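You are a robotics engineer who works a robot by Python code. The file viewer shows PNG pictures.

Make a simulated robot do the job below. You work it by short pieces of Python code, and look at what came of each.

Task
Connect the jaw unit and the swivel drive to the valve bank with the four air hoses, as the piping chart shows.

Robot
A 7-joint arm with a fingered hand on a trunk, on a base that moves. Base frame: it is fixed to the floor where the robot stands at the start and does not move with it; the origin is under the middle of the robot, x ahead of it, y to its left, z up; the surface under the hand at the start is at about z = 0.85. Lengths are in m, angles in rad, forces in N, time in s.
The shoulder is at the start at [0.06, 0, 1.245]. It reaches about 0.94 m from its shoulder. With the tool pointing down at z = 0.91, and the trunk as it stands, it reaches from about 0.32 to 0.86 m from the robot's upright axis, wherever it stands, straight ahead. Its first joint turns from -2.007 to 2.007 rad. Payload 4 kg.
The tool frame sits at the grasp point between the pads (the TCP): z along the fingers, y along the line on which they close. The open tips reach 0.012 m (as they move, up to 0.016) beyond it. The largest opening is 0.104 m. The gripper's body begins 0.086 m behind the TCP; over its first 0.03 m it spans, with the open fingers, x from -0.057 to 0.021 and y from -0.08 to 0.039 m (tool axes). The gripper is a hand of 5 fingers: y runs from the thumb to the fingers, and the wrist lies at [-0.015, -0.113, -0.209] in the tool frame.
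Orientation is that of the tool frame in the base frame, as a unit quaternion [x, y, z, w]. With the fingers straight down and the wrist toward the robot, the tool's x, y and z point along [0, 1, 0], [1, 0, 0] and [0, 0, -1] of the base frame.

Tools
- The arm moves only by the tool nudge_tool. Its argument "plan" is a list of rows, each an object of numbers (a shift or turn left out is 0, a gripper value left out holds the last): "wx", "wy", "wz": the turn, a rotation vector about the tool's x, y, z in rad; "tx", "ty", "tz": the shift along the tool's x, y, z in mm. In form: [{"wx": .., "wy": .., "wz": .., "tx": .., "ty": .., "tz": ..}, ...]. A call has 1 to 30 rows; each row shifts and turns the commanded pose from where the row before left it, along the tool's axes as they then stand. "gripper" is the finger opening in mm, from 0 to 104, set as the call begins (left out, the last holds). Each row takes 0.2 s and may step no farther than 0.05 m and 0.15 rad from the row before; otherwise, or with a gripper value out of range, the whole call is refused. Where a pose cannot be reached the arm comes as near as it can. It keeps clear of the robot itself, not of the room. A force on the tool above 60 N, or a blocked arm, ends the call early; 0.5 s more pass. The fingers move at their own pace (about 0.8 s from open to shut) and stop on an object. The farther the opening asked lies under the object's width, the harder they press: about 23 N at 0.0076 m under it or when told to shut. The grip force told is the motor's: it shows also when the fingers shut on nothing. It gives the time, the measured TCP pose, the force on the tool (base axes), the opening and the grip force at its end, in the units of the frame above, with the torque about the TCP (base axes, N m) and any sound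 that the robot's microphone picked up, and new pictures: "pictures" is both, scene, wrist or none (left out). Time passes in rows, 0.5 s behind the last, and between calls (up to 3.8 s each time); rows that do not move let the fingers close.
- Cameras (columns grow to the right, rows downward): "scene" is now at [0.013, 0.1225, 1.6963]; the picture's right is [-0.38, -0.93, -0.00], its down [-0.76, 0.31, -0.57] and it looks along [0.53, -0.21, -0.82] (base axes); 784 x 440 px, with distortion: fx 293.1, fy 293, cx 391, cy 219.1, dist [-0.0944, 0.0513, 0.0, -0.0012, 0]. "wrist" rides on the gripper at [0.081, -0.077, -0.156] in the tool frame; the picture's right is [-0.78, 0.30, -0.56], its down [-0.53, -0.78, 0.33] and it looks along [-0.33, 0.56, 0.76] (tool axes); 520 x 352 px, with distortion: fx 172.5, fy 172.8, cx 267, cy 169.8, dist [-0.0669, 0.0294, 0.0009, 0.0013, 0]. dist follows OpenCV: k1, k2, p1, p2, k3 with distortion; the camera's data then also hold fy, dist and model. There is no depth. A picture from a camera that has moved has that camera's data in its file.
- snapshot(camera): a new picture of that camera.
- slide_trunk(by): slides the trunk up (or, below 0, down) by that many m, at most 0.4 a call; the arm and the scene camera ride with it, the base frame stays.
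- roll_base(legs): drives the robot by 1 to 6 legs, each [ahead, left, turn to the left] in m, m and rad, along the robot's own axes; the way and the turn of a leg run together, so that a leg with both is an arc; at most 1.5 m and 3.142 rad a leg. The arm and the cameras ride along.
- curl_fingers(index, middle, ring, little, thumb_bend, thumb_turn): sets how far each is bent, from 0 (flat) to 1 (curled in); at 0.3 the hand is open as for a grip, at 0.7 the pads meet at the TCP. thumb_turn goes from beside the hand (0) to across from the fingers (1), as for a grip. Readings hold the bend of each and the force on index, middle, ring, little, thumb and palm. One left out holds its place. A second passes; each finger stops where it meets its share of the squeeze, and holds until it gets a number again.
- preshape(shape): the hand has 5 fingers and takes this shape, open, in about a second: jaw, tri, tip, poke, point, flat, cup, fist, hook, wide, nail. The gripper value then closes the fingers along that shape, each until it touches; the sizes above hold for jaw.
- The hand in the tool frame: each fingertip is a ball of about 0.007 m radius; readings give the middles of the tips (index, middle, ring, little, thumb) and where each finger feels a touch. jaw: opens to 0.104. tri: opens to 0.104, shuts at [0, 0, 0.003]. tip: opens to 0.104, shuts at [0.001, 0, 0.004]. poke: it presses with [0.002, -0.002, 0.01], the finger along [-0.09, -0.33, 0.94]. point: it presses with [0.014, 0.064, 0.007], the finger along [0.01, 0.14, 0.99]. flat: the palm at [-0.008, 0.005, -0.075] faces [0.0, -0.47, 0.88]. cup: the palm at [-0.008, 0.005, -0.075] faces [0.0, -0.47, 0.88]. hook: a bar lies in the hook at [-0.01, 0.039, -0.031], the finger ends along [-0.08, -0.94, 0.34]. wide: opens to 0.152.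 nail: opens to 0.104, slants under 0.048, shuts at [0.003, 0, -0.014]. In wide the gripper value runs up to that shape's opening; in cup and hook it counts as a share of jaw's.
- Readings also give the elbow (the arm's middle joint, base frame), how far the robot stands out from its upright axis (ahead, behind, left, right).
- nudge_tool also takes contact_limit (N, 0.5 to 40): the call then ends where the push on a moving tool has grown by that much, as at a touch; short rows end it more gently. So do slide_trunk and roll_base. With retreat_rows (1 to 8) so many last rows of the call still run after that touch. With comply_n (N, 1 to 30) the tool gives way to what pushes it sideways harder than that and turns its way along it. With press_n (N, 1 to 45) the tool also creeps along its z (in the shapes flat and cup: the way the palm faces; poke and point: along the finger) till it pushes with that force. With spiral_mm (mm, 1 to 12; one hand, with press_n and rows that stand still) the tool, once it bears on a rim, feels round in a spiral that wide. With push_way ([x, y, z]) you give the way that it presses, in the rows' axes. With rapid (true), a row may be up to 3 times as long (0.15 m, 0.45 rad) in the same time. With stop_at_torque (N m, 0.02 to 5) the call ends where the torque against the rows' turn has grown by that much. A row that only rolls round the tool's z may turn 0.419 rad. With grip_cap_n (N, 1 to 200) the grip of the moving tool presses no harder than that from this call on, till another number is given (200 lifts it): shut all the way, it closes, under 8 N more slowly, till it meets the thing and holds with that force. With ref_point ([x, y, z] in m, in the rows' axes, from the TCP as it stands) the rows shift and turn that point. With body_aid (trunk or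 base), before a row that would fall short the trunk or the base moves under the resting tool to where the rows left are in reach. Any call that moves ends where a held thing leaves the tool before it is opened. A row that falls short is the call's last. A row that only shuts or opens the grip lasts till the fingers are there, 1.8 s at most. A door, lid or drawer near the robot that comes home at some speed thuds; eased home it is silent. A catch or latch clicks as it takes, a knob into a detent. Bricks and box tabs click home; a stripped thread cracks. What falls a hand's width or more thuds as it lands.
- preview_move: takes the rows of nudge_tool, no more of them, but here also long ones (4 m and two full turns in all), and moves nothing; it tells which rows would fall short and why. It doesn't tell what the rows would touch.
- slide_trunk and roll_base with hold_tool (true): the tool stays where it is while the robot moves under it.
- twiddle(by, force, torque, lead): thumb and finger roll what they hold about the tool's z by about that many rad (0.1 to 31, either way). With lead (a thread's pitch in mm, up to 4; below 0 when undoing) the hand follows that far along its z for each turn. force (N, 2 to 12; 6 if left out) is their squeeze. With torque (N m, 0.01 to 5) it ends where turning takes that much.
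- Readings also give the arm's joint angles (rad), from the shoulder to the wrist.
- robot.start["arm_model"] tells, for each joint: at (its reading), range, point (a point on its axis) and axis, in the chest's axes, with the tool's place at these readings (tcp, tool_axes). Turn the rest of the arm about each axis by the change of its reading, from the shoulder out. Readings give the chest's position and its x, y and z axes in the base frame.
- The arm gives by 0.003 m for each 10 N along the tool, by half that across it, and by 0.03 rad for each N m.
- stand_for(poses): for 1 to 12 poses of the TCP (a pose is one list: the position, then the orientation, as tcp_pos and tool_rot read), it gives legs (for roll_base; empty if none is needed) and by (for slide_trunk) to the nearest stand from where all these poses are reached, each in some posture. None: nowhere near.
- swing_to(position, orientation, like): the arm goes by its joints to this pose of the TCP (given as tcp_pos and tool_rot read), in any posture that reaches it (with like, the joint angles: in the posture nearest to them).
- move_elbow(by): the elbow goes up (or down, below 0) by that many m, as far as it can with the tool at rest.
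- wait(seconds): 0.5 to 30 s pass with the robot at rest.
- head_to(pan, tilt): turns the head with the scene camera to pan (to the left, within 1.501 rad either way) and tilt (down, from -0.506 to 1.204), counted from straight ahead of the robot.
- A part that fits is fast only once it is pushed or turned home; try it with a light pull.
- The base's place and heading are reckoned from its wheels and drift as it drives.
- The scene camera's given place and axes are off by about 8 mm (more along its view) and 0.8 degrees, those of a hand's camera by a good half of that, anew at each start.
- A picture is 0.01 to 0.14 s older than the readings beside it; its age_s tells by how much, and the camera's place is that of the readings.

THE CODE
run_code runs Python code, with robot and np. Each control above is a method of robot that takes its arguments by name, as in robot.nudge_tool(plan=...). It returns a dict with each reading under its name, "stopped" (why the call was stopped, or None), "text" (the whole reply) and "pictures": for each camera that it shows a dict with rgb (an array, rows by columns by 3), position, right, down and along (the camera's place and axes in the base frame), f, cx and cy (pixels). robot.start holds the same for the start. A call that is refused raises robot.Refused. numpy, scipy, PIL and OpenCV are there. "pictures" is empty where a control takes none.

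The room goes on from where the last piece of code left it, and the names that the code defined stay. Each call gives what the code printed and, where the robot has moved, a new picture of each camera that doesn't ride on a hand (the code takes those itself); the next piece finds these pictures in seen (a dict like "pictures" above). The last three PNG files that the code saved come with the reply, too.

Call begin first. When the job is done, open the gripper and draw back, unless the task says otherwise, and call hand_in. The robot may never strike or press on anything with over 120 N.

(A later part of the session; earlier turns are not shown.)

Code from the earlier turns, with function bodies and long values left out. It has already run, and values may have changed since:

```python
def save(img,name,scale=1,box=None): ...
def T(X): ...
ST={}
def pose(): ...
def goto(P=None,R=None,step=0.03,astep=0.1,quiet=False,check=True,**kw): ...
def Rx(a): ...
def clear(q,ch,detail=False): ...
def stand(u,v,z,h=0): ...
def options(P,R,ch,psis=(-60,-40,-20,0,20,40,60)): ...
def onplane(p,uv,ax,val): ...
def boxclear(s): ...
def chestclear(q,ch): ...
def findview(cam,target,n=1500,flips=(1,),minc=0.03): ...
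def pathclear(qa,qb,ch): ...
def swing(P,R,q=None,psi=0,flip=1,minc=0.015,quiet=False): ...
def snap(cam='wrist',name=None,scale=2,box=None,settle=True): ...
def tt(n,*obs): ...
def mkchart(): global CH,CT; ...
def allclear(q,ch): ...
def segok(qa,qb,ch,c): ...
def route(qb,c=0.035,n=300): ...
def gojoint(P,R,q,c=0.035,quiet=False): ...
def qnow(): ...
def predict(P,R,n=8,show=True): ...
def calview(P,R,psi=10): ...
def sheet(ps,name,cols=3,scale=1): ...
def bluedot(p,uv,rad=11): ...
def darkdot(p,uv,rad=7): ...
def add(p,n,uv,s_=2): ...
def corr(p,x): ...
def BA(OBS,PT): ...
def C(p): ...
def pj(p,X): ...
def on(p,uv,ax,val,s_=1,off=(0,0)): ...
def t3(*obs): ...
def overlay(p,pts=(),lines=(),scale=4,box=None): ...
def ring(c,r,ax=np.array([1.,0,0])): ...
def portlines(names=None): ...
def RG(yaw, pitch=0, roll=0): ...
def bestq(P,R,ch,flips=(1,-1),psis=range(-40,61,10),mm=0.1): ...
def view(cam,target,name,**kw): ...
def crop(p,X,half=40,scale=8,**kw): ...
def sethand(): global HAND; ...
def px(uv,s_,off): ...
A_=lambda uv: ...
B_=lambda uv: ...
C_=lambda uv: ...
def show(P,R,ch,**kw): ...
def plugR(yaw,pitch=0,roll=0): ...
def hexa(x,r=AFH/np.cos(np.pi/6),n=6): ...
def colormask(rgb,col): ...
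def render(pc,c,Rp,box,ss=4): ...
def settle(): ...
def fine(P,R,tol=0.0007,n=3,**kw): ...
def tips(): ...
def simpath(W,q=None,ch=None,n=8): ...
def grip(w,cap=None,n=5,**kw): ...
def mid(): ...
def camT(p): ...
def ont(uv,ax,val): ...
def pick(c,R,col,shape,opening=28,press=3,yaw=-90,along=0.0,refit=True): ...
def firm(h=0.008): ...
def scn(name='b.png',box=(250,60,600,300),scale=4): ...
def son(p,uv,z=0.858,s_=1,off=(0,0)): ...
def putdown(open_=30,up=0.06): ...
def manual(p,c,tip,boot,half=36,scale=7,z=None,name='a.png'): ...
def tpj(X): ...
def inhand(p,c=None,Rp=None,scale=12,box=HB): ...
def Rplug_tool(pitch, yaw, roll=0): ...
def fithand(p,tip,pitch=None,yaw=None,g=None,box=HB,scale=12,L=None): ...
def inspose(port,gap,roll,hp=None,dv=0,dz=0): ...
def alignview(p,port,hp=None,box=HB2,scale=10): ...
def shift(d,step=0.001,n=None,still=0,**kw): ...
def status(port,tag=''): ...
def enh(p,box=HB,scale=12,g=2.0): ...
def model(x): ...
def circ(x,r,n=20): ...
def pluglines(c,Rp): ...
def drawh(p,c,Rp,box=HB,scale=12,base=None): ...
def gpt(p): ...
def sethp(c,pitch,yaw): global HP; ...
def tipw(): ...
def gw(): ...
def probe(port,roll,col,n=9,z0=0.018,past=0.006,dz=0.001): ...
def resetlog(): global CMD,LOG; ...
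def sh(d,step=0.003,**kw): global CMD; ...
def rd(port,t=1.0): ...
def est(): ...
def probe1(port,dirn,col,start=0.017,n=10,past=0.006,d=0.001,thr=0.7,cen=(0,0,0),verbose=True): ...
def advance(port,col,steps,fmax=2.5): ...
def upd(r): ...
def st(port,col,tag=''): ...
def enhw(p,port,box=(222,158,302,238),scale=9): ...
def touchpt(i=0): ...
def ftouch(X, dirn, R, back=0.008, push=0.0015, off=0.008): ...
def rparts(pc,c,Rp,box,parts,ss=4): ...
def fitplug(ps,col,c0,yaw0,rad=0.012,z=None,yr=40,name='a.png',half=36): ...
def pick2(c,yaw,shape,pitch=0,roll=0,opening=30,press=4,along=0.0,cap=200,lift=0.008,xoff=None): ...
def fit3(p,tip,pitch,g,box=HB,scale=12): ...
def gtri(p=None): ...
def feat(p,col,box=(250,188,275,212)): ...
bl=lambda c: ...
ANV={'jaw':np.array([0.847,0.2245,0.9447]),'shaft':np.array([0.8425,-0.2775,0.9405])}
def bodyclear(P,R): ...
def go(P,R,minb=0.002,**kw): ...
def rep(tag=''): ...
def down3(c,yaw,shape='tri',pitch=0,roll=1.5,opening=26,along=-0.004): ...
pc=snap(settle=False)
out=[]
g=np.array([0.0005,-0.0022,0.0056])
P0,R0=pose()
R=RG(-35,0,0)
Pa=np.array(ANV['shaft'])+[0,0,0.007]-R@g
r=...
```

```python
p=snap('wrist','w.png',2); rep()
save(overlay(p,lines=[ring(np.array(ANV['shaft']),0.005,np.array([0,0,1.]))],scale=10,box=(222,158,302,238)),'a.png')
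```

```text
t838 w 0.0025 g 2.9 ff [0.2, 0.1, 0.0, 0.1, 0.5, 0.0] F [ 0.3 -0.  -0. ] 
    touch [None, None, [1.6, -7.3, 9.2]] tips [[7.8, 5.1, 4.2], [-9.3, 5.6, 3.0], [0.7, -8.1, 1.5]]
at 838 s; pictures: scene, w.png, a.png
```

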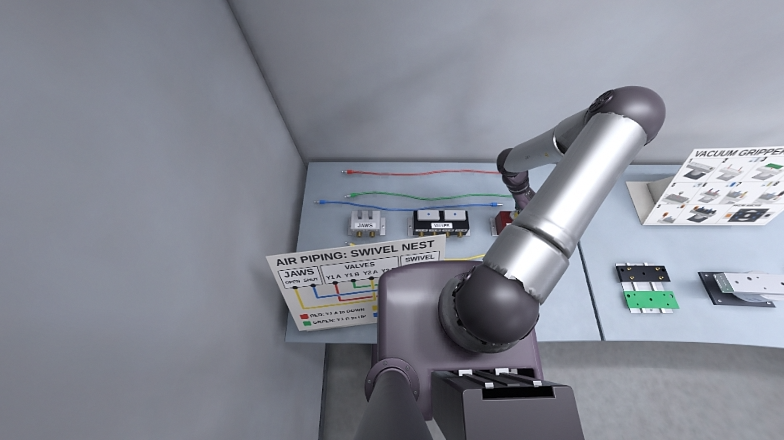

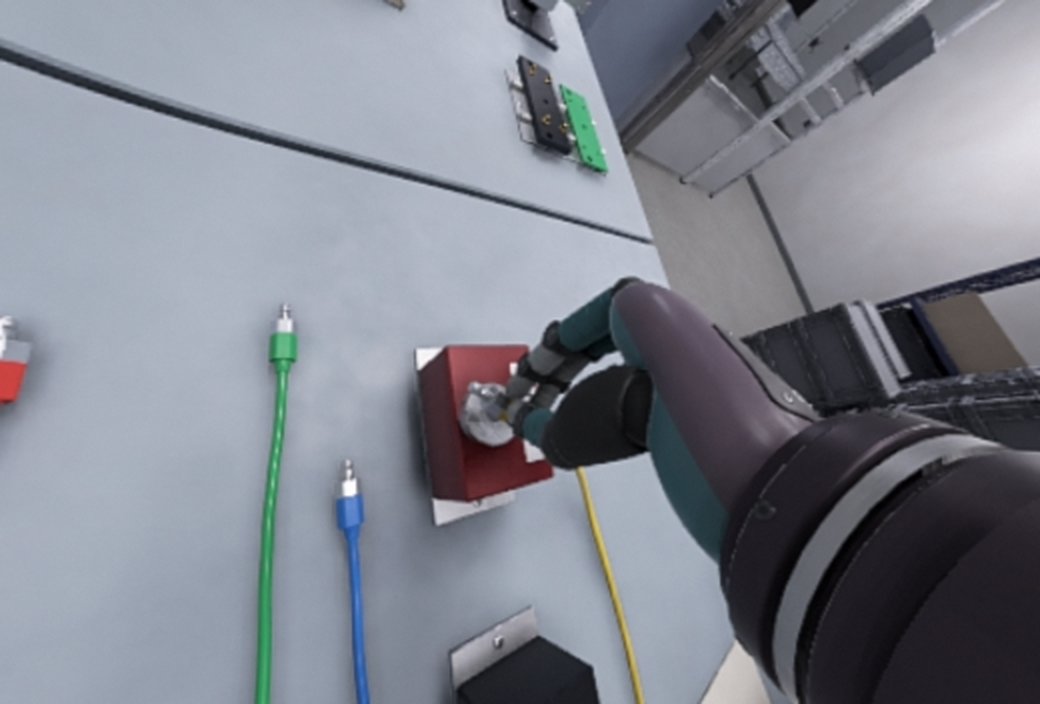

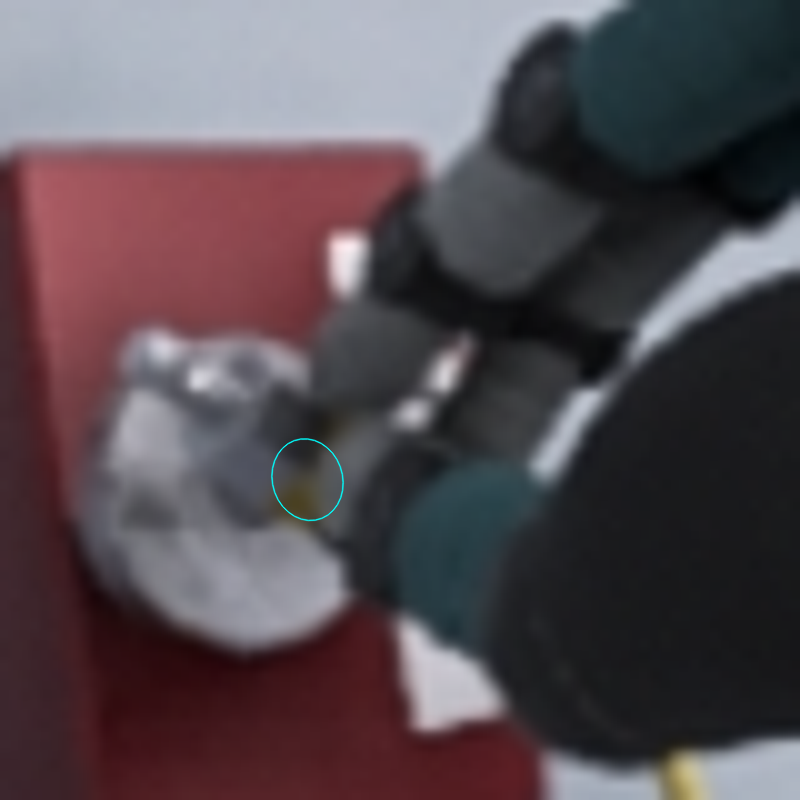

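```python
out=[]
for k in range(4):
    r=shift([0,0,-0.002],step=0.001,grip_cap_n=1,still=2); rep('z%.4f'%pose()[0][2]); out.append(snap(settle=False))
    if T(ST['r']['mean force'])[2]>6: break
sheet([enh(p,box=(222,158,302,238),scale=6) for p in out],'a.png',len(out))
```

```text
z0.9619 t839 w 0.0016 g 1.0 ff [0.4, 0.6, 0.0, 0.0, 2.8, 0.0] F [ 0.3 -0.2  3.5] 
    touch [[7.8, -0.3, 7.0], [-5.1, 1.3, 11.1], [1.1, -6.6, 9.3]] tips [[7.8, 5.1, 4.2], [-9.4, 3.8, 2.8], [0.7, -8.1, 1.5]]
z0.9626 t840 w 0.0013 g 1.2 ff [0.4, 1.8, 0.0, 0.0, 8.6, 0.0] F [ 0.3 -1.2  8.4] 
    touch [[6.4, -0.4, 6.5], [-8.4, 1.4, 10.1], [0.7, -6.8, 8.9]] tips [[7.8, 5.1, 4.2], [-8.5, 5.4, 3.4], [0.6, -6.8, 2.2]]
at 840 s; pictures: scene, a.png
```

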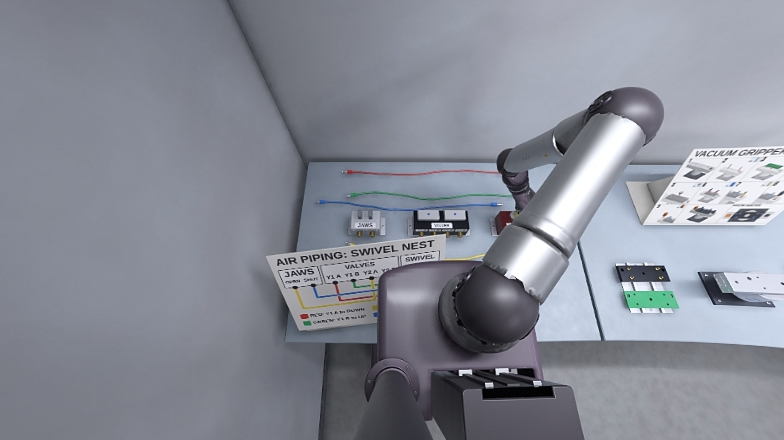

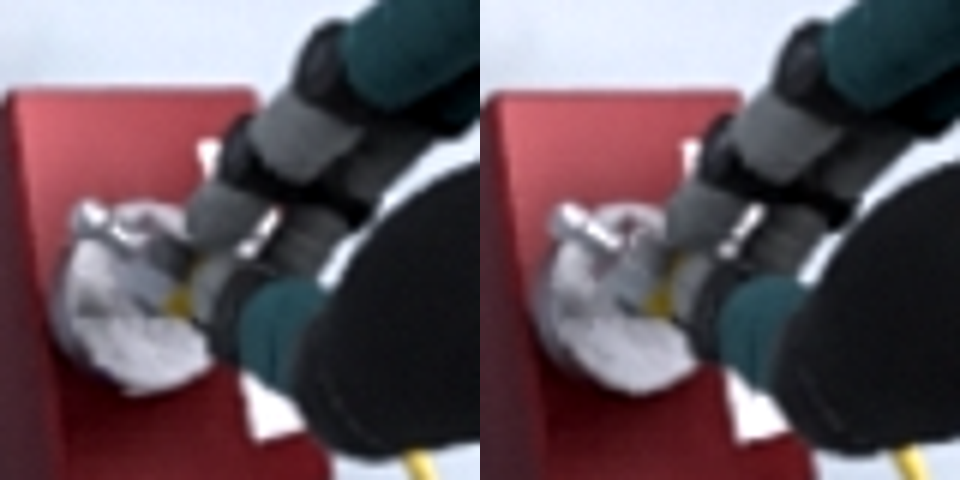

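```python
shift([0,0,0.002],step=0.001,still=2); rep('z%.4f'%pose()[0][2])
r=upd(robot.nudge_tool(plan=[dict(ty=-1.5,tz=7),dict(tz=5)],gripper=14,grip_cap_n=5)); rep('z%.4f'%pose()[0][2]); print(r['stopped'])
p=snap('wrist','w.png',2,settle=False)
save(enh(p,box=(222,158,302,238),scale=9),'a.png')
```

```text
z0.9622 t841 w 0.001 g 1.0 ff [0.2, 1.1, 0.0, 0.1, 3.5, 0.0] F [ 0.5 -0.8  5.2] 
    touch [None, [-5.3, 1.6, 10.5], [1.3, -6.8, 9.8]] tips [[7.8, 5.1, 4.2], [-9.0, 3.6, 3.0], [-0.1, -8.0, 1.9]]
z0.9482 t842 w 0.0167 g 0.1 ff [0.0, 0.0, 0.0, 0.1, 2.6, 0.1] F [1.9 2.8 0.6] 
    touch [None, None, [-0.2, -17.4, 4.8]] tips [[7.5, 13.8, 4.6], [-9.4, 13.9, 4.2], [0.3, -23.0, 3.7]]
None
at 842 s; pictures: scene, w.png, a.png
```

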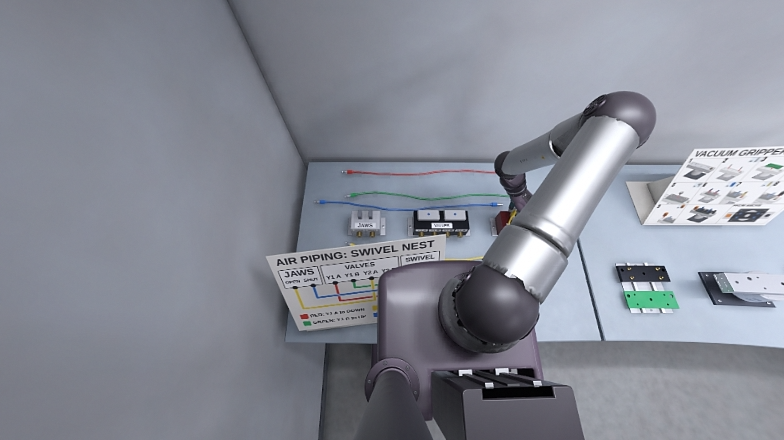

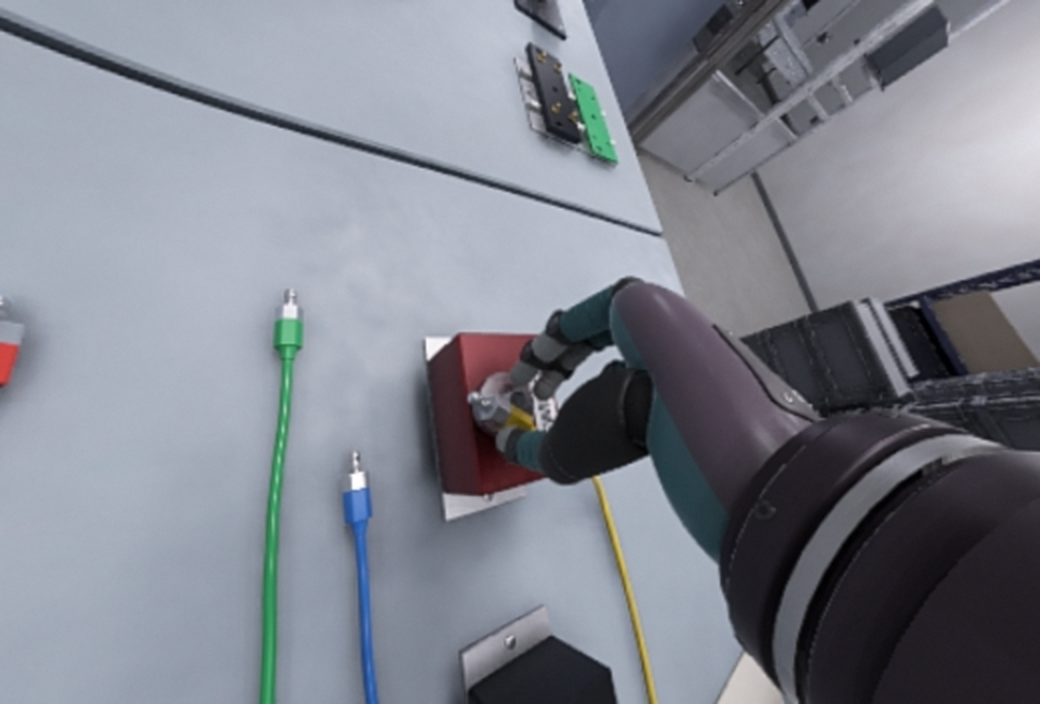

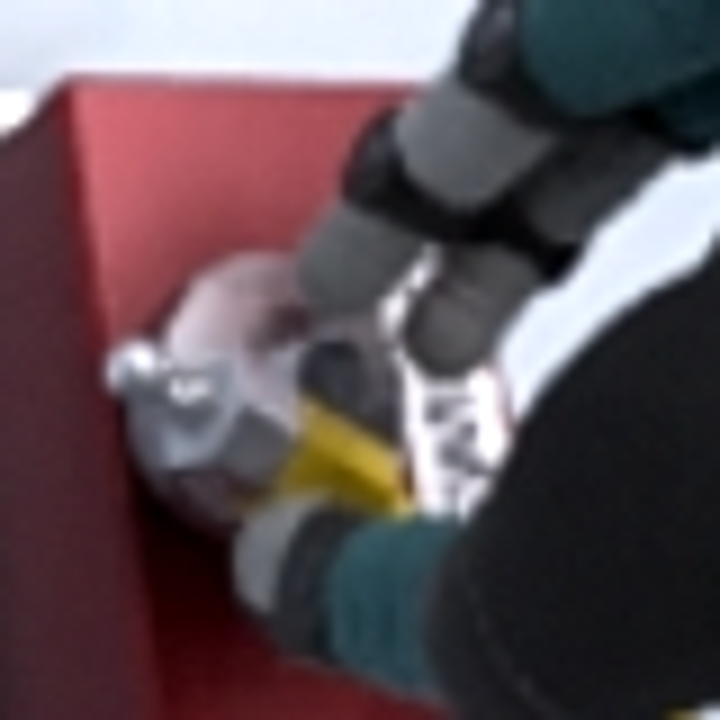

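```python
upd(robot.nudge_tool(plan=[dict(ty=-1,tz=0.5)]*3,contact_limit=4)); rep()
upd(robot.nudge_tool(plan=[dict(ty=-1)]*3,gripper=30)); rep()
shift([0,0,0.04],step=0.005)
p=snap('wrist','w.png',2)
save(enh(p,box=(212,148,312,248),scale=7),'a.png')
```

```text
t844 w 0.0154 g 0.0 ff [2.0, 0.0, 0.0, 0.0, 8.4, 0.0] F [3.9 5.2 3.9] 
    touch [[6.0, 12.6, 7.6], None, [-0.7, -9.9, 4.1]] tips [[8.9, 15.5, 4.0], [-9.4, 13.9, 4.2], [-0.4, -14.9, 2.9]]
 t846 w 0.0311 g 0.1 ff [0.1, 0.0, 0.0, 0.1, 0.0, 0.0] F [-0.6  0.5 -0.3] 
    touch [None, None, None] tips [[7.9, 21.3, 5.2], [-8.7, 21.9, 4.2], [-0.3, -22.3, 3.0]]
at 848 s; pictures: scene, w.png, a.png
```

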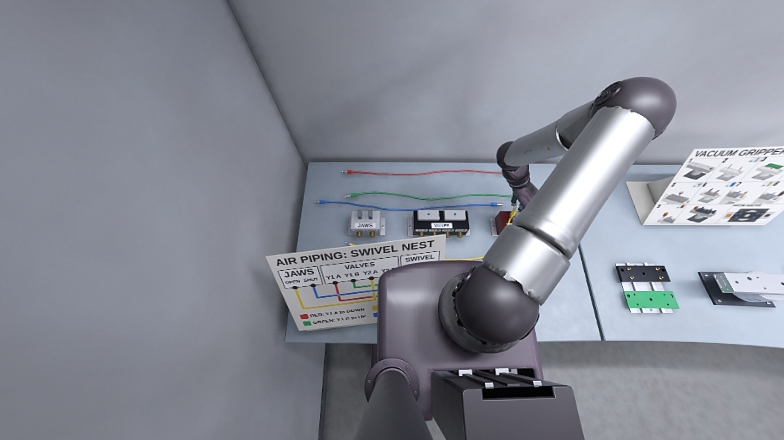

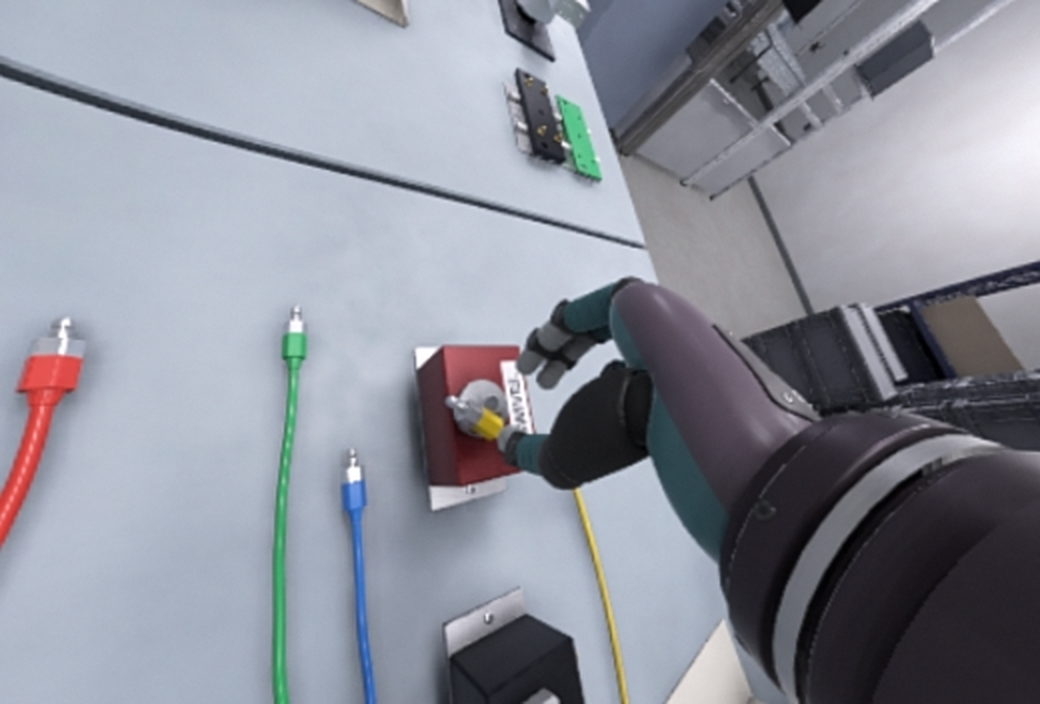

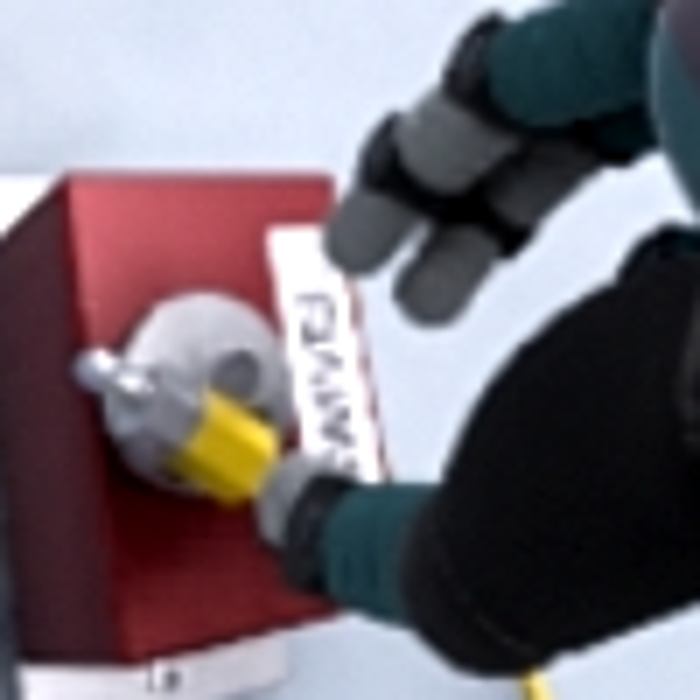

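```python
p1=p
upd(robot.preshape(shape='nail')); grip(60,cap=200); sethand()
P0,R0=pose()
go(np.array([0.80,-0.25,0.99]),RG(-35,0,0)); p2=snap()
go(np.array([0.83,-0.30,0.99]),RG(-80,0,0)); p3=snap()
c0=np.array([0.85,-0.268,0.935])
sheet([crop(q_,c0,36,7,lines=[ring(np.array(ANV['shaft']),0.005,np.array([0,0,1.]))])[0] for q_ in (p1,p2,p3)],'a.png',3)
print([np.round(pj(q_,c0)[0]).astype(int) for q_ in (p1,p2,p3)])
```

```text
P [ 0.8006 -0.2498  0.9895] err 0.0008 0.000 q [ 0.69  1.2   0.34  1.78  1.74 -0.98 -0.2 ] psi 20 clr 0.192 F [-1.   0.3  1.2] g 0.1 0.0599  []
P [ 0.8299 -0.3006  0.9888] err 0.0013 0.004 q [ 0.82  1.36  0.43  1.28  2.24 -1.29 -0.16] psi 26 clr 0.148 F [ 0.7 -0.6 -0.4] g 0.0 0.0599  []
[array([241, 211]), array([204, 198]), array([253, 235])]
at 856 s; pictures: scene, a.png
```

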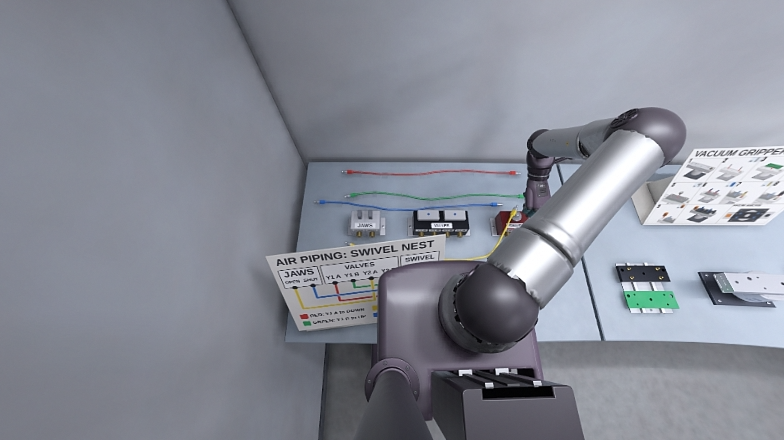

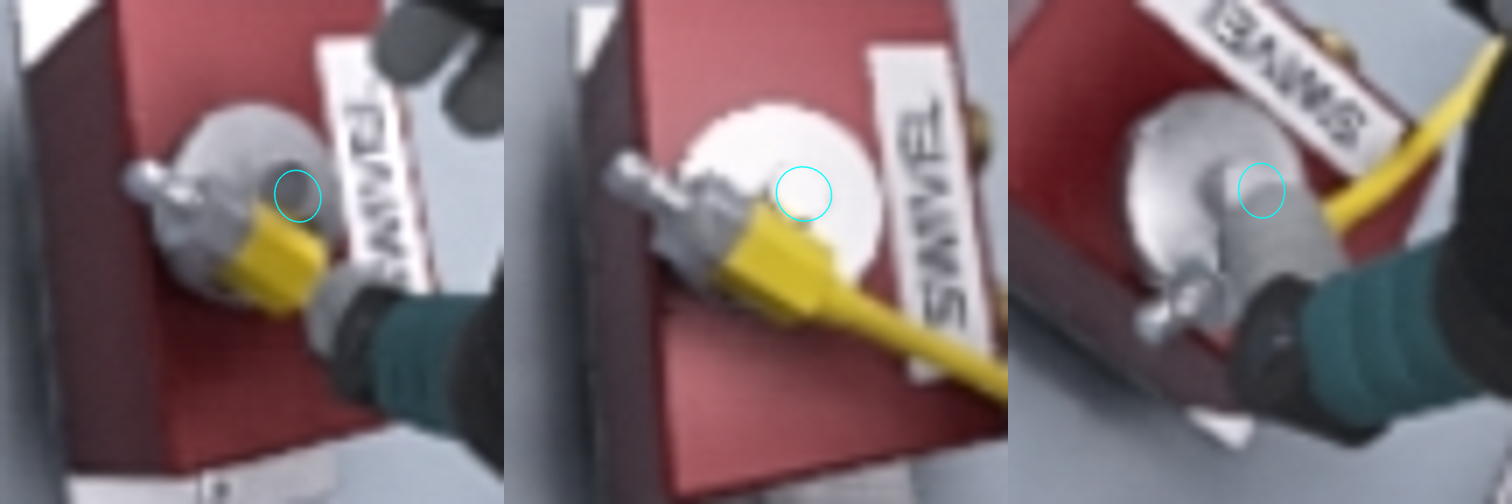

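```python
o=[(241-36,211-36),(204-36,198-36),(253-36,235-36)]
tip=t3((p1,px((142,182),7,o[0])),(p2,px((622-504,172),7,o[1])),(p3,px((1152-1008,325),7,o[2]))); print(tip)
pin=t3((p1,px((288,182),7,o[0])),(p2,px((798-504,188),7,o[1])),(p3,px((1250-1008,188),7,o[2]))); print(pin)
for z in (0.935,0.938,0.941):
    print(z,on(p2,(840-504,303),2,z,7,o[1]))
c,y=fitplug([p1,p2],'yellow',(0.855,-0.27),-35,z=0.9405)
```

```text
(array([ 0.8733, -0.2831,  0.9404]), array([ 0. ,  0. , -0.5,  0.1,  0.2, -0.4]))
(array([ 0.8432, -0.2795,  0.9394]), array([ 0.3,  0.7, -0.2, -0.6, -0.2, -0.1]))
0.935 [ 0.8365 -0.258   0.935 ]
0.938 [ 0.8375 -0.2576  0.938 ]
0.941 [ 0.8385 -0.2572  0.941 ]
yellow fit [ 0.8541 -0.2685  0.9405] yaw -36.2 cost -439
at 856 s; pictures: a.png
```

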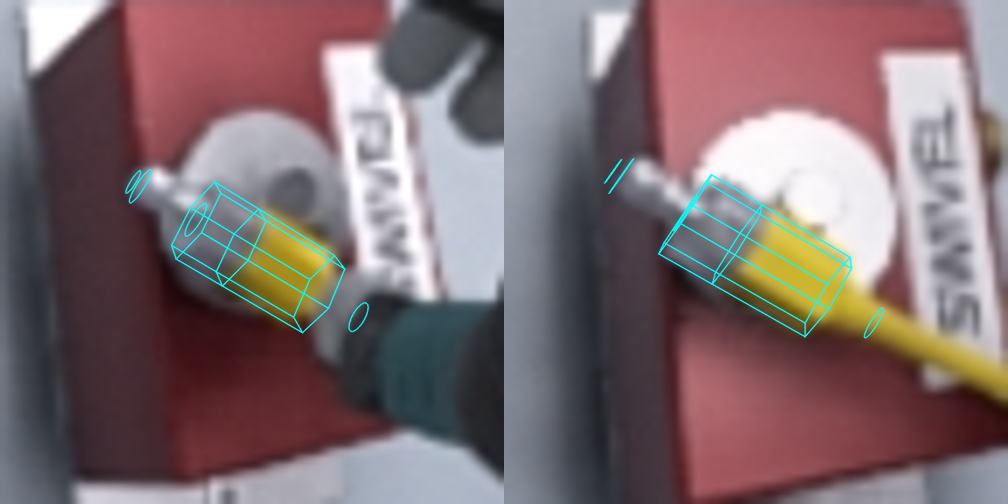

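```python
go(np.array([0.835,-0.255,0.985]),RG(-36,0,0))
out=[];NT={}
for w in (30,24,20,16,12,8,4):
    grip(w); f=np.array(ST['r']['fingertips']); NT[w]=f; print(w,ST['r']['gripper_width'],(f[[0,1,4]]*1000).round(1).tolist()); 
    if w in (24,16,8): out.append(snap(settle=False))
grip(24)
sheet([enh(p,box=(222,158,302,238),scale=7) for p in out],'a.png',3)
```

```text
P [ 0.8346 -0.2554  0.9864] err 0.0015 0.005 q [ 0.67  1.25  0.36  1.65  1.79 -1.03 -0.27] psi 22 clr 0.158 F [0.  0.2 0.1] g 0.0 0.0599  []
30 0.0298 [[3.3, 22.4, -14.2], [-8.6, -4.8, -47.1], [0.6, -22.5, -13.8]]
24 0.0244 [[1.7, 19.2, -14.6], [-8.6, -4.8, -47.1], [2.7, -20.3, -14.8]]
20 0.0196 [[2.3, 16.6, -13.5], [-8.6, -4.8, -47.1], [2.1, -18.3, -15.4]]
16 0.0163 [[3.5, 13.9, -13.3], [-8.6, -4.8, -47.1], [2.1, -16.8, -15.2]]
12 0.0119 [[2.2, 14.2, -13.2], [-8.6, -4.8, -47.1], [2.1, -14.8, -14.9]]
8 0.0076 [[3.9, 10.8, -12.8], [-8.6, -4.8, -47.1], [2.0, -12.5, -15.0]]
4 0.0039 [[3.8, 9.7, -13.3], [-8.6, -4.8, -47.1], [2.0, -10.2, -15.1]]
at 870 s; pictures: scene, a.png
```

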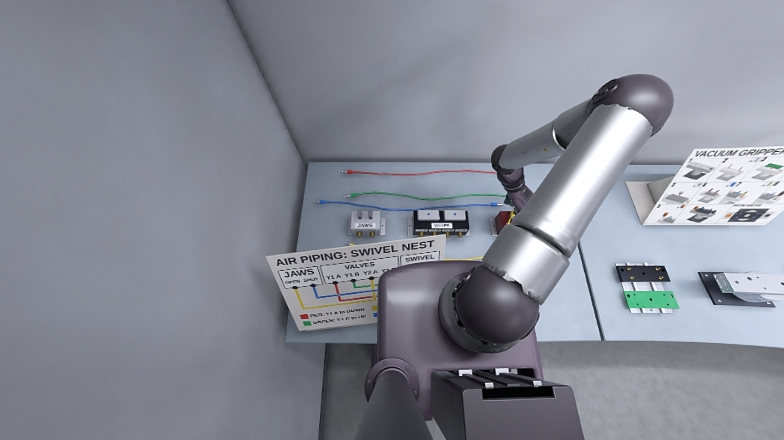

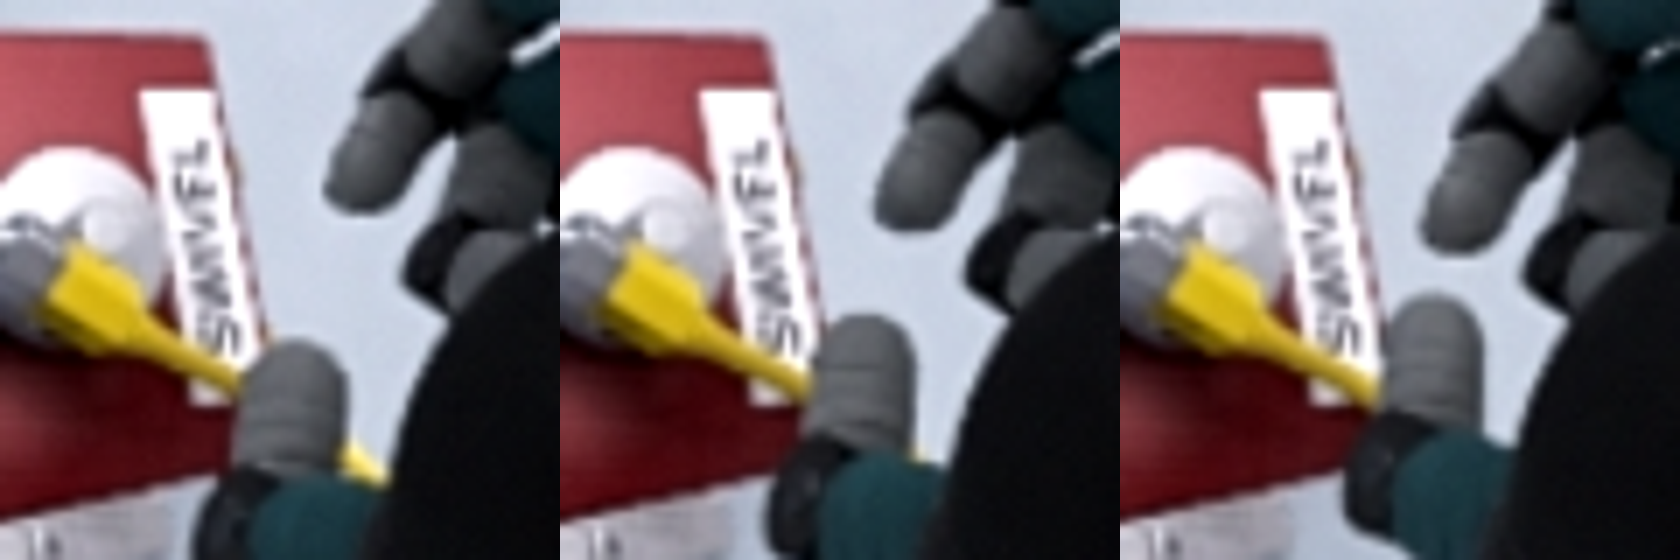

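```python
c=np.array([0.8535,-0.2685,0.9404]); y=-36
grip(20); R=RG(y,0,0); m=np.array([0.0027,-0.0008,-0.0142])
Pg=c+plugR(y)@[-0.019,0,0]-R@m
fine(Pg+[0,0,0.02],R); pa=snap(settle=False)
r=goto(Pg+[0,0,-0.001],R,step=0.002,contact_limit=2,quiet=True); settle(); rep('down'); print(pose()[0]-Pg)
pb=snap(settle=False)
NB=(238,165,308,235)
sheet([enh(pa,NB,10),enh(pb,NB,10)],'a.png',2)
```

```text
down t879 w 0.0198 g 0.0 ff [0.0, 0.0, 0.0, 0.1, 0.0, 0.1] F [ 0.1 -0.  -0.1] 
    touch [None, None, None] tips [[3.1, 17.2, -14.0], [-8.6, -4.8, -47.1], [2.5, -16.3, -15.2]]
[ 0.0027 -0.0006 -0.0002]
at 879 s; pictures: scene, a.png
```

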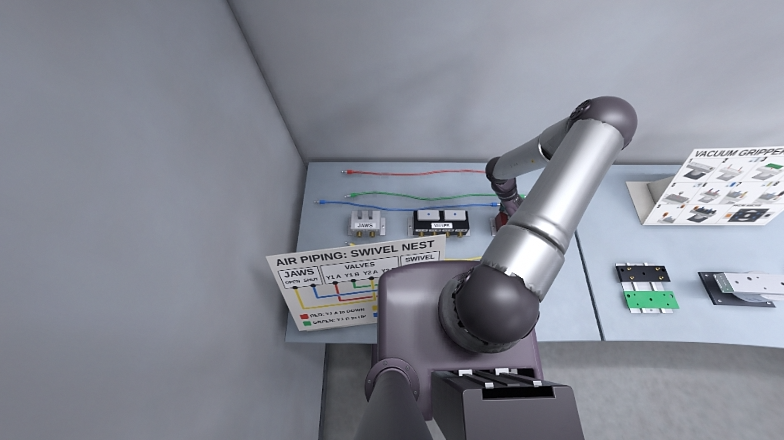

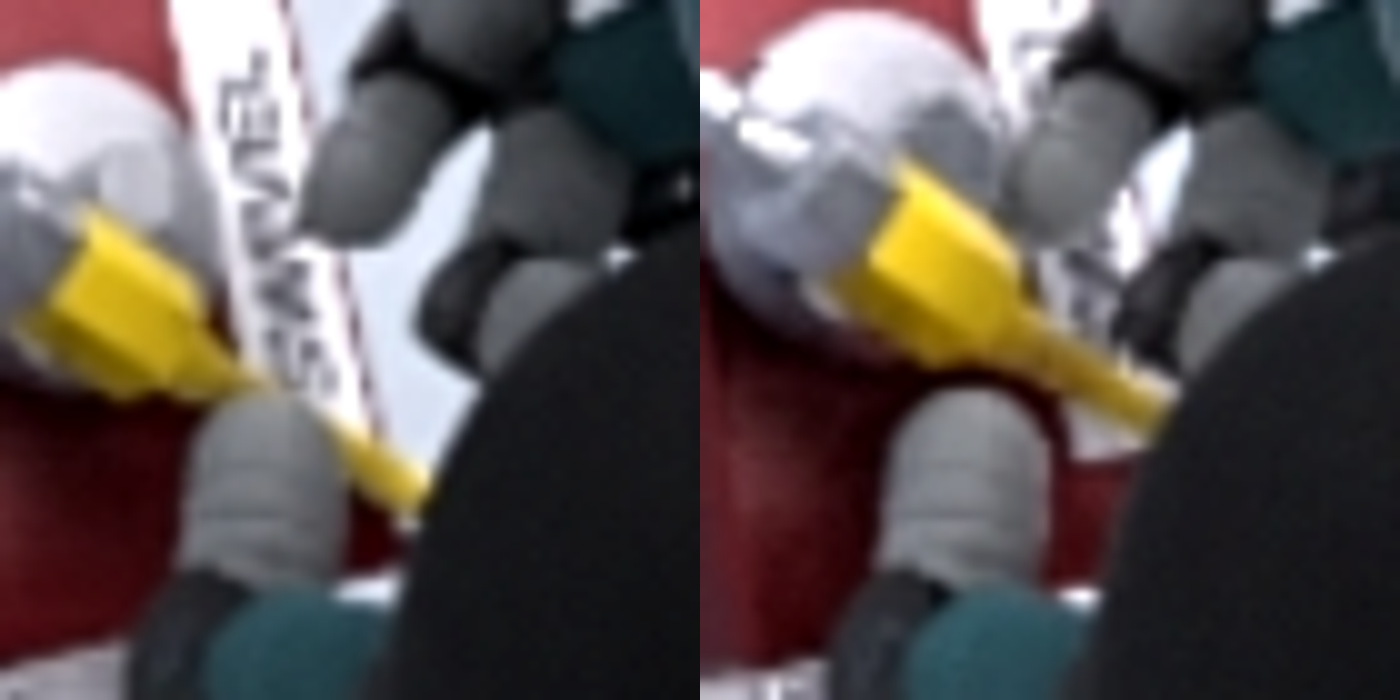

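```python
grip(0,cap=5,n=8); rep('shut'); pa=snap(settle=False)
shift([0,0,0.012],step=0.003); settle(); rep('lift'); pb=snap(settle=False)
NB=(228,160,308,240)
sheet([enh(pa,NB,9),enh(pb,NB,9)],'a.png',2)
```

```text
shut t881 w 0.0026 g 2.6 ff [2.5, 0.1, 0.1, 0.0, 2.4, 0.0] F [-0.2  0.1  0.1] 
    touch [[5.3, 1.2, -8.3], None, [6.9, -6.1, -9.2]] tips [[3.9, 7.2, -14.4], [-8.1, -3.6, -52.7], [1.9, -11.0, -14.6]]
lift t883 w 0.0023 g 5.1 ff [3.8, 0.1, 0.0, 0.0, 4.0, 0.1] F [ 0.1 -0.2 -0.6] 
    touch [[6.0, 1.9, -8.0], None, [7.0, -6.0, -8.2]] tips [[3.9, 7.2, -14.4], [-7.8, -2.7, -55.9], [2.3, -11.6, -14.8]]
at 883 s; pictures: scene, a.png
```

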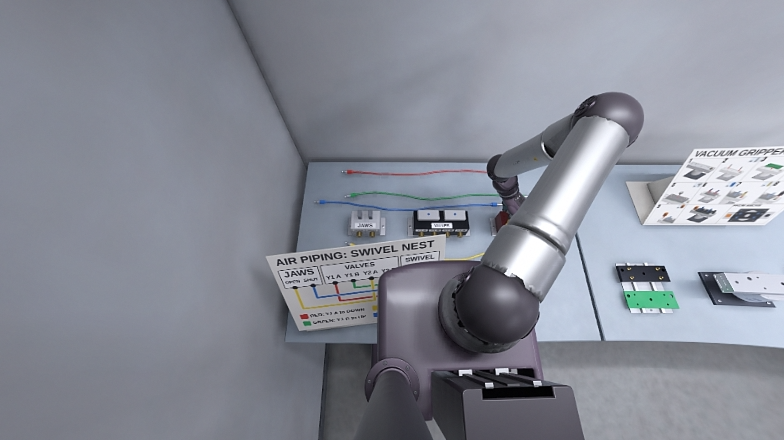

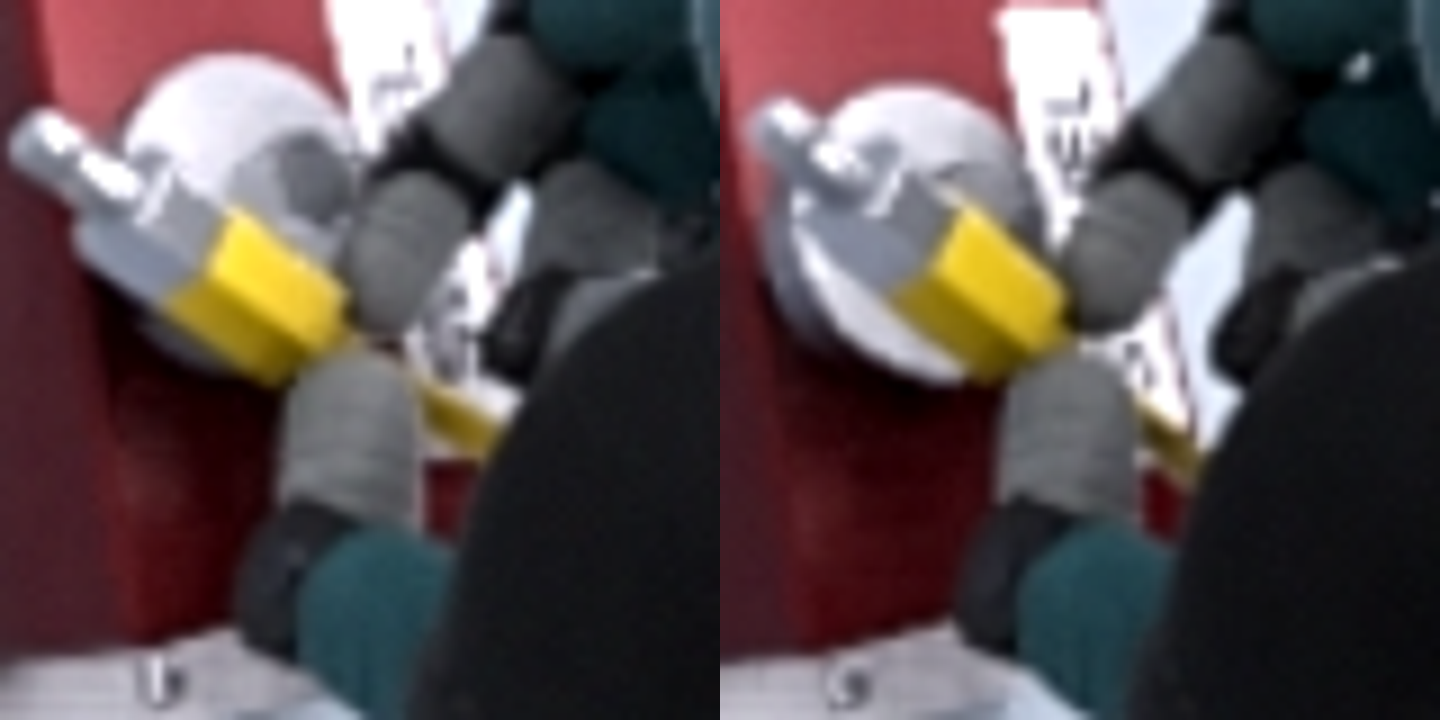

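```python
sethand(); P0,R0=pose()
r=go(P0+[0,0,0.01],R0,step=0.004)
r=go(np.array([0.725,-0.215,0.95]),RG(-25,0,0),step=0.006,astep=0.03)
r=go(np.array([0.705,-0.21,0.89]),RG(-25,0,0),step=0.006); rep()
p=snap('wrist','w.png',2)
```

```text
P [ 0.8371 -0.257   0.9479] err 0.0014 0.002 q [ 0.65  1.35  0.34  1.56  1.78 -1.01 -0.26] psi 22 clr 0.155 F [-0.6 -0.6 -1.1] g 5.4 0.0017  []
P [ 0.7251 -0.215   0.9488] err 0.0012 0.011 q [ 0.61  1.3   0.21  2.    1.35 -0.87  0.17] psi 15 clr 0.104 F [-0.7 -0.3 -0.3] g 5.0 0.0017  []
P [ 0.7028 -0.2108  0.8912] err 0.0026 0.006 q [ 0.6   1.47  0.16  1.92  1.23 -0.86  0.3 ] psi 14 clr 0.104 F [-0.2 -0.2 -1. ] g 5.1 0.0017  []
 t892 w 0.0017 g 5.1 ff [4.7, 0.1, 0.0, 0.0, 4.6, 0.1] F [-0.2 -0.2 -1. ] 
    touch [[5.6, 2.4, -8.5], None, [8.1, -6.0, -7.9]] tips [[3.5, 5.8, -13.5], [-8.1, -2.7, -56.6], [3.6, -10.3, -15.4]]
at 892 s; pictures: scene, w.png
```

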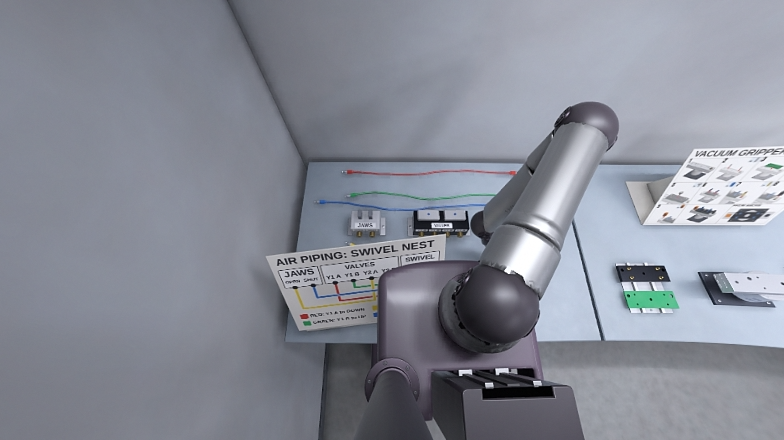

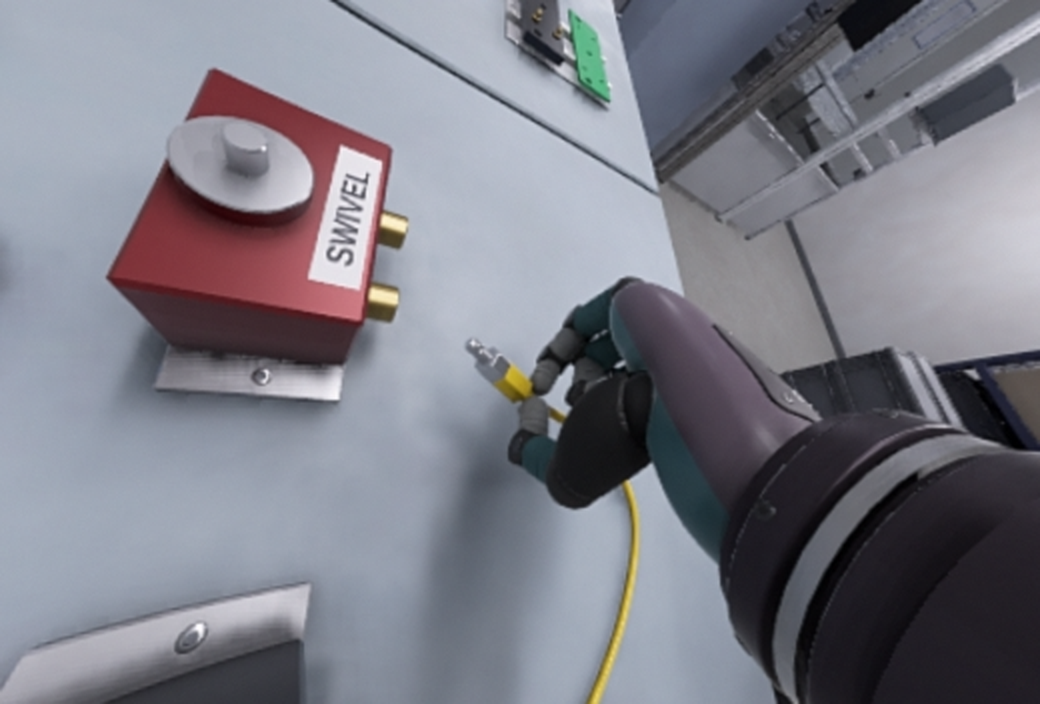

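```python
P0,R0=pose()
goto([P0[0],P0[1],0.862],R0,step=0.006,quiet=True)
r=goto([P0[0],P0[1],0.850],R0,step=0.002,contact_limit=2,quiet=True); rep(); print(pose()[0])
grip(30); shift([0,0,0.03],step=0.005); p=snap('wrist','w.png',2)
c,y=fitplug([p],'yellow',(0.725,-0.22),-30,rad=0.018)
```

```text
t896 w 0.0017 g 4.5 ff [4.7, 0.1, 0.0, 0.0, 4.7, 0.0] F [ 0.5 -0.6 -0.4] 
    touch [[5.0, 2.5, -9.1], None, [7.2, -5.8, -8.3]] tips [[3.5, 5.8, -13.5], [-8.1, -2.7, -56.6], [3.6, -10.3, -15.4]]
[ 0.7047 -0.2093  0.8479]
yellow fit [ 0.7333 -0.2178  0.8578] yaw -18.7 cost -274
at 900 s; pictures: scene, w.png, a.png
```

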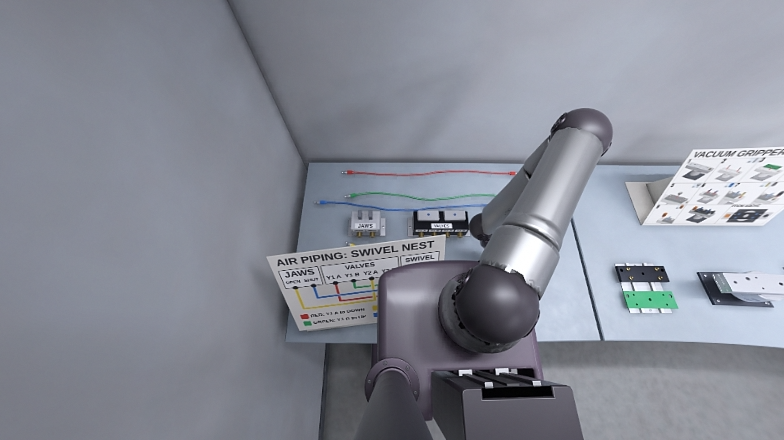

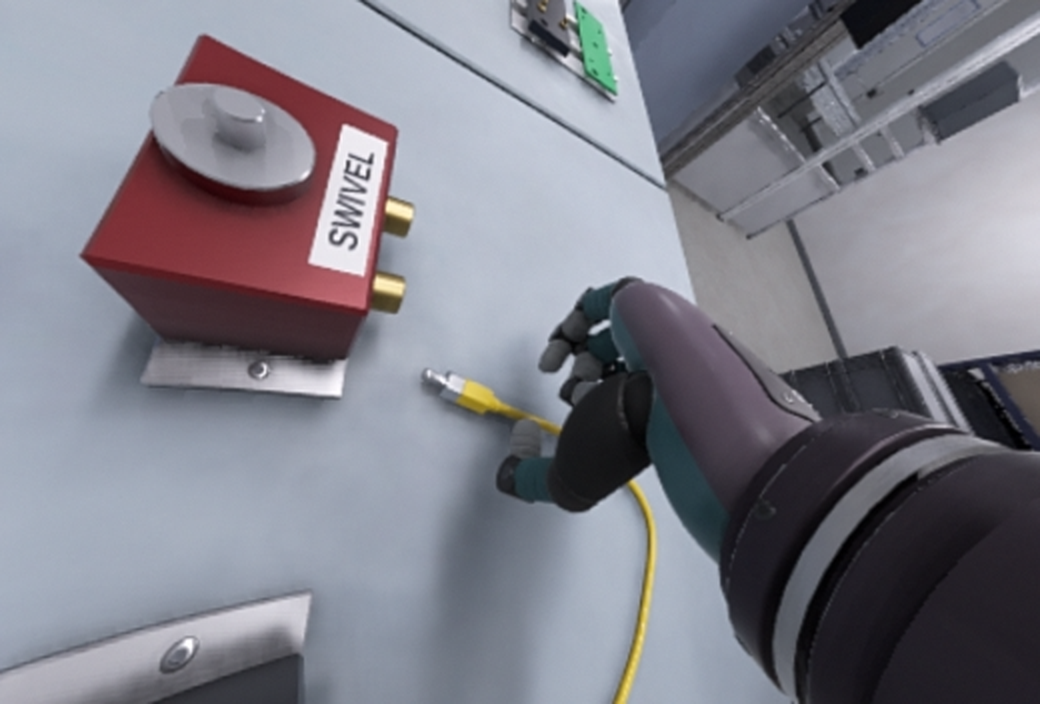

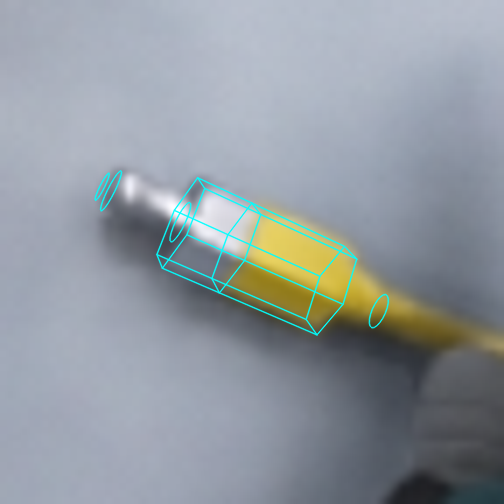

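```python
c=c+plugR(y)@[-0.0015,0,0]
R=RG(y,0,0)
pick(c,R,'yellow','nail',opening=26,press=3,yaw=y,along=-0.002,refit=False); rep('shut')
pa=snap(settle=False)
firm(); rep('firm'); settle(); pb=snap(settle=False)
NB=(238,165,308,235)
sheet([enh(pa,NB,10),enh(pb,NB,10)],'a.png',2)
```

```text
t 909.5 P [ 0.7274 -0.2153  0.8433] x [ 0.95 -0.32 -0.  ] z [-0. -0. -1.] F [ 1.2 -0.1  0.9] w 0.0271 g 0.1 stop stopped in row 9: the force on the tool changed by as much as was asked; the commanded pose now lies on the row's line, as far along as the tool got
   q [0.553, 1.613, 0.14, 1.74, 1.19, -0.846, 0.234] elbow [ 0.785 -0.179  1.392] ff [0.8, 0.0, 0.0, 0.0, 0.0, 0.0] {'touch': [[0.0068, 0.0159, -0.0069], None, None, None, None], "joints allow a turn about the tool's z of": [4.887, -4.014], 'stopped in row 9': "the force on the tool changed by as much as was asked; the commanded pose now lies on the row's line, as far along as the tool got"}
down [ 0.7228 -0.2361  0.857   0.7354 -0.1972  0.8589] [[0.0064, 0.0163, -0.0062], None, None, None, None]
shut [ 0.7258 -0.228   0.8575  0.735  -0.203   0.8586] 0.0113 [7.4, 0.0, 0.0, 0.0, 6.2, 0.1] [[0.0042, 0.0084, -0.0135], None, None, None, [0.0028, -0.0086, -0.0139]]
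shut t912 w 0.0113 g 4.9 ff [7.4, 0.0, 0.0, 0.0, 6.2, 0.1] F [-0.1 -0.1  2.6] 
    touch [[4.2, 8.4, -13.5], None, [2.8, -8.6, -13.9]] tips [[2.3, 12.4, -14.6], [-8.6, -3.5, -57.3], [3.1, -14.2, -15.6]]
firm 23.4 [18.9, 0.0, 0.1, 0.1, 18.9, 0.0] [[0.0029, 0.0063, -0.0154], None, None, None, [0.0034, -0.0085, -0.0143]] [0.0029, 0.0099, -0.0142] [0.0028, -0.0135, -0.0152]
firm t914 w 0.0079 g 23.4 ff [18.9, 0.0, 0.1, 0.1, 18.9, 0.0] F [-0.   0.1 -0.2] 
    touch [[2.9, 6.3, -15.4], None, [3.4, -8.5, -14.3]] tips [[2.9, 9.9, -14.2], [-7.7, -1.9, -57.8], [2.8, -13.5, -15.2]]
at 915 s; pictures: scene, a.png
```

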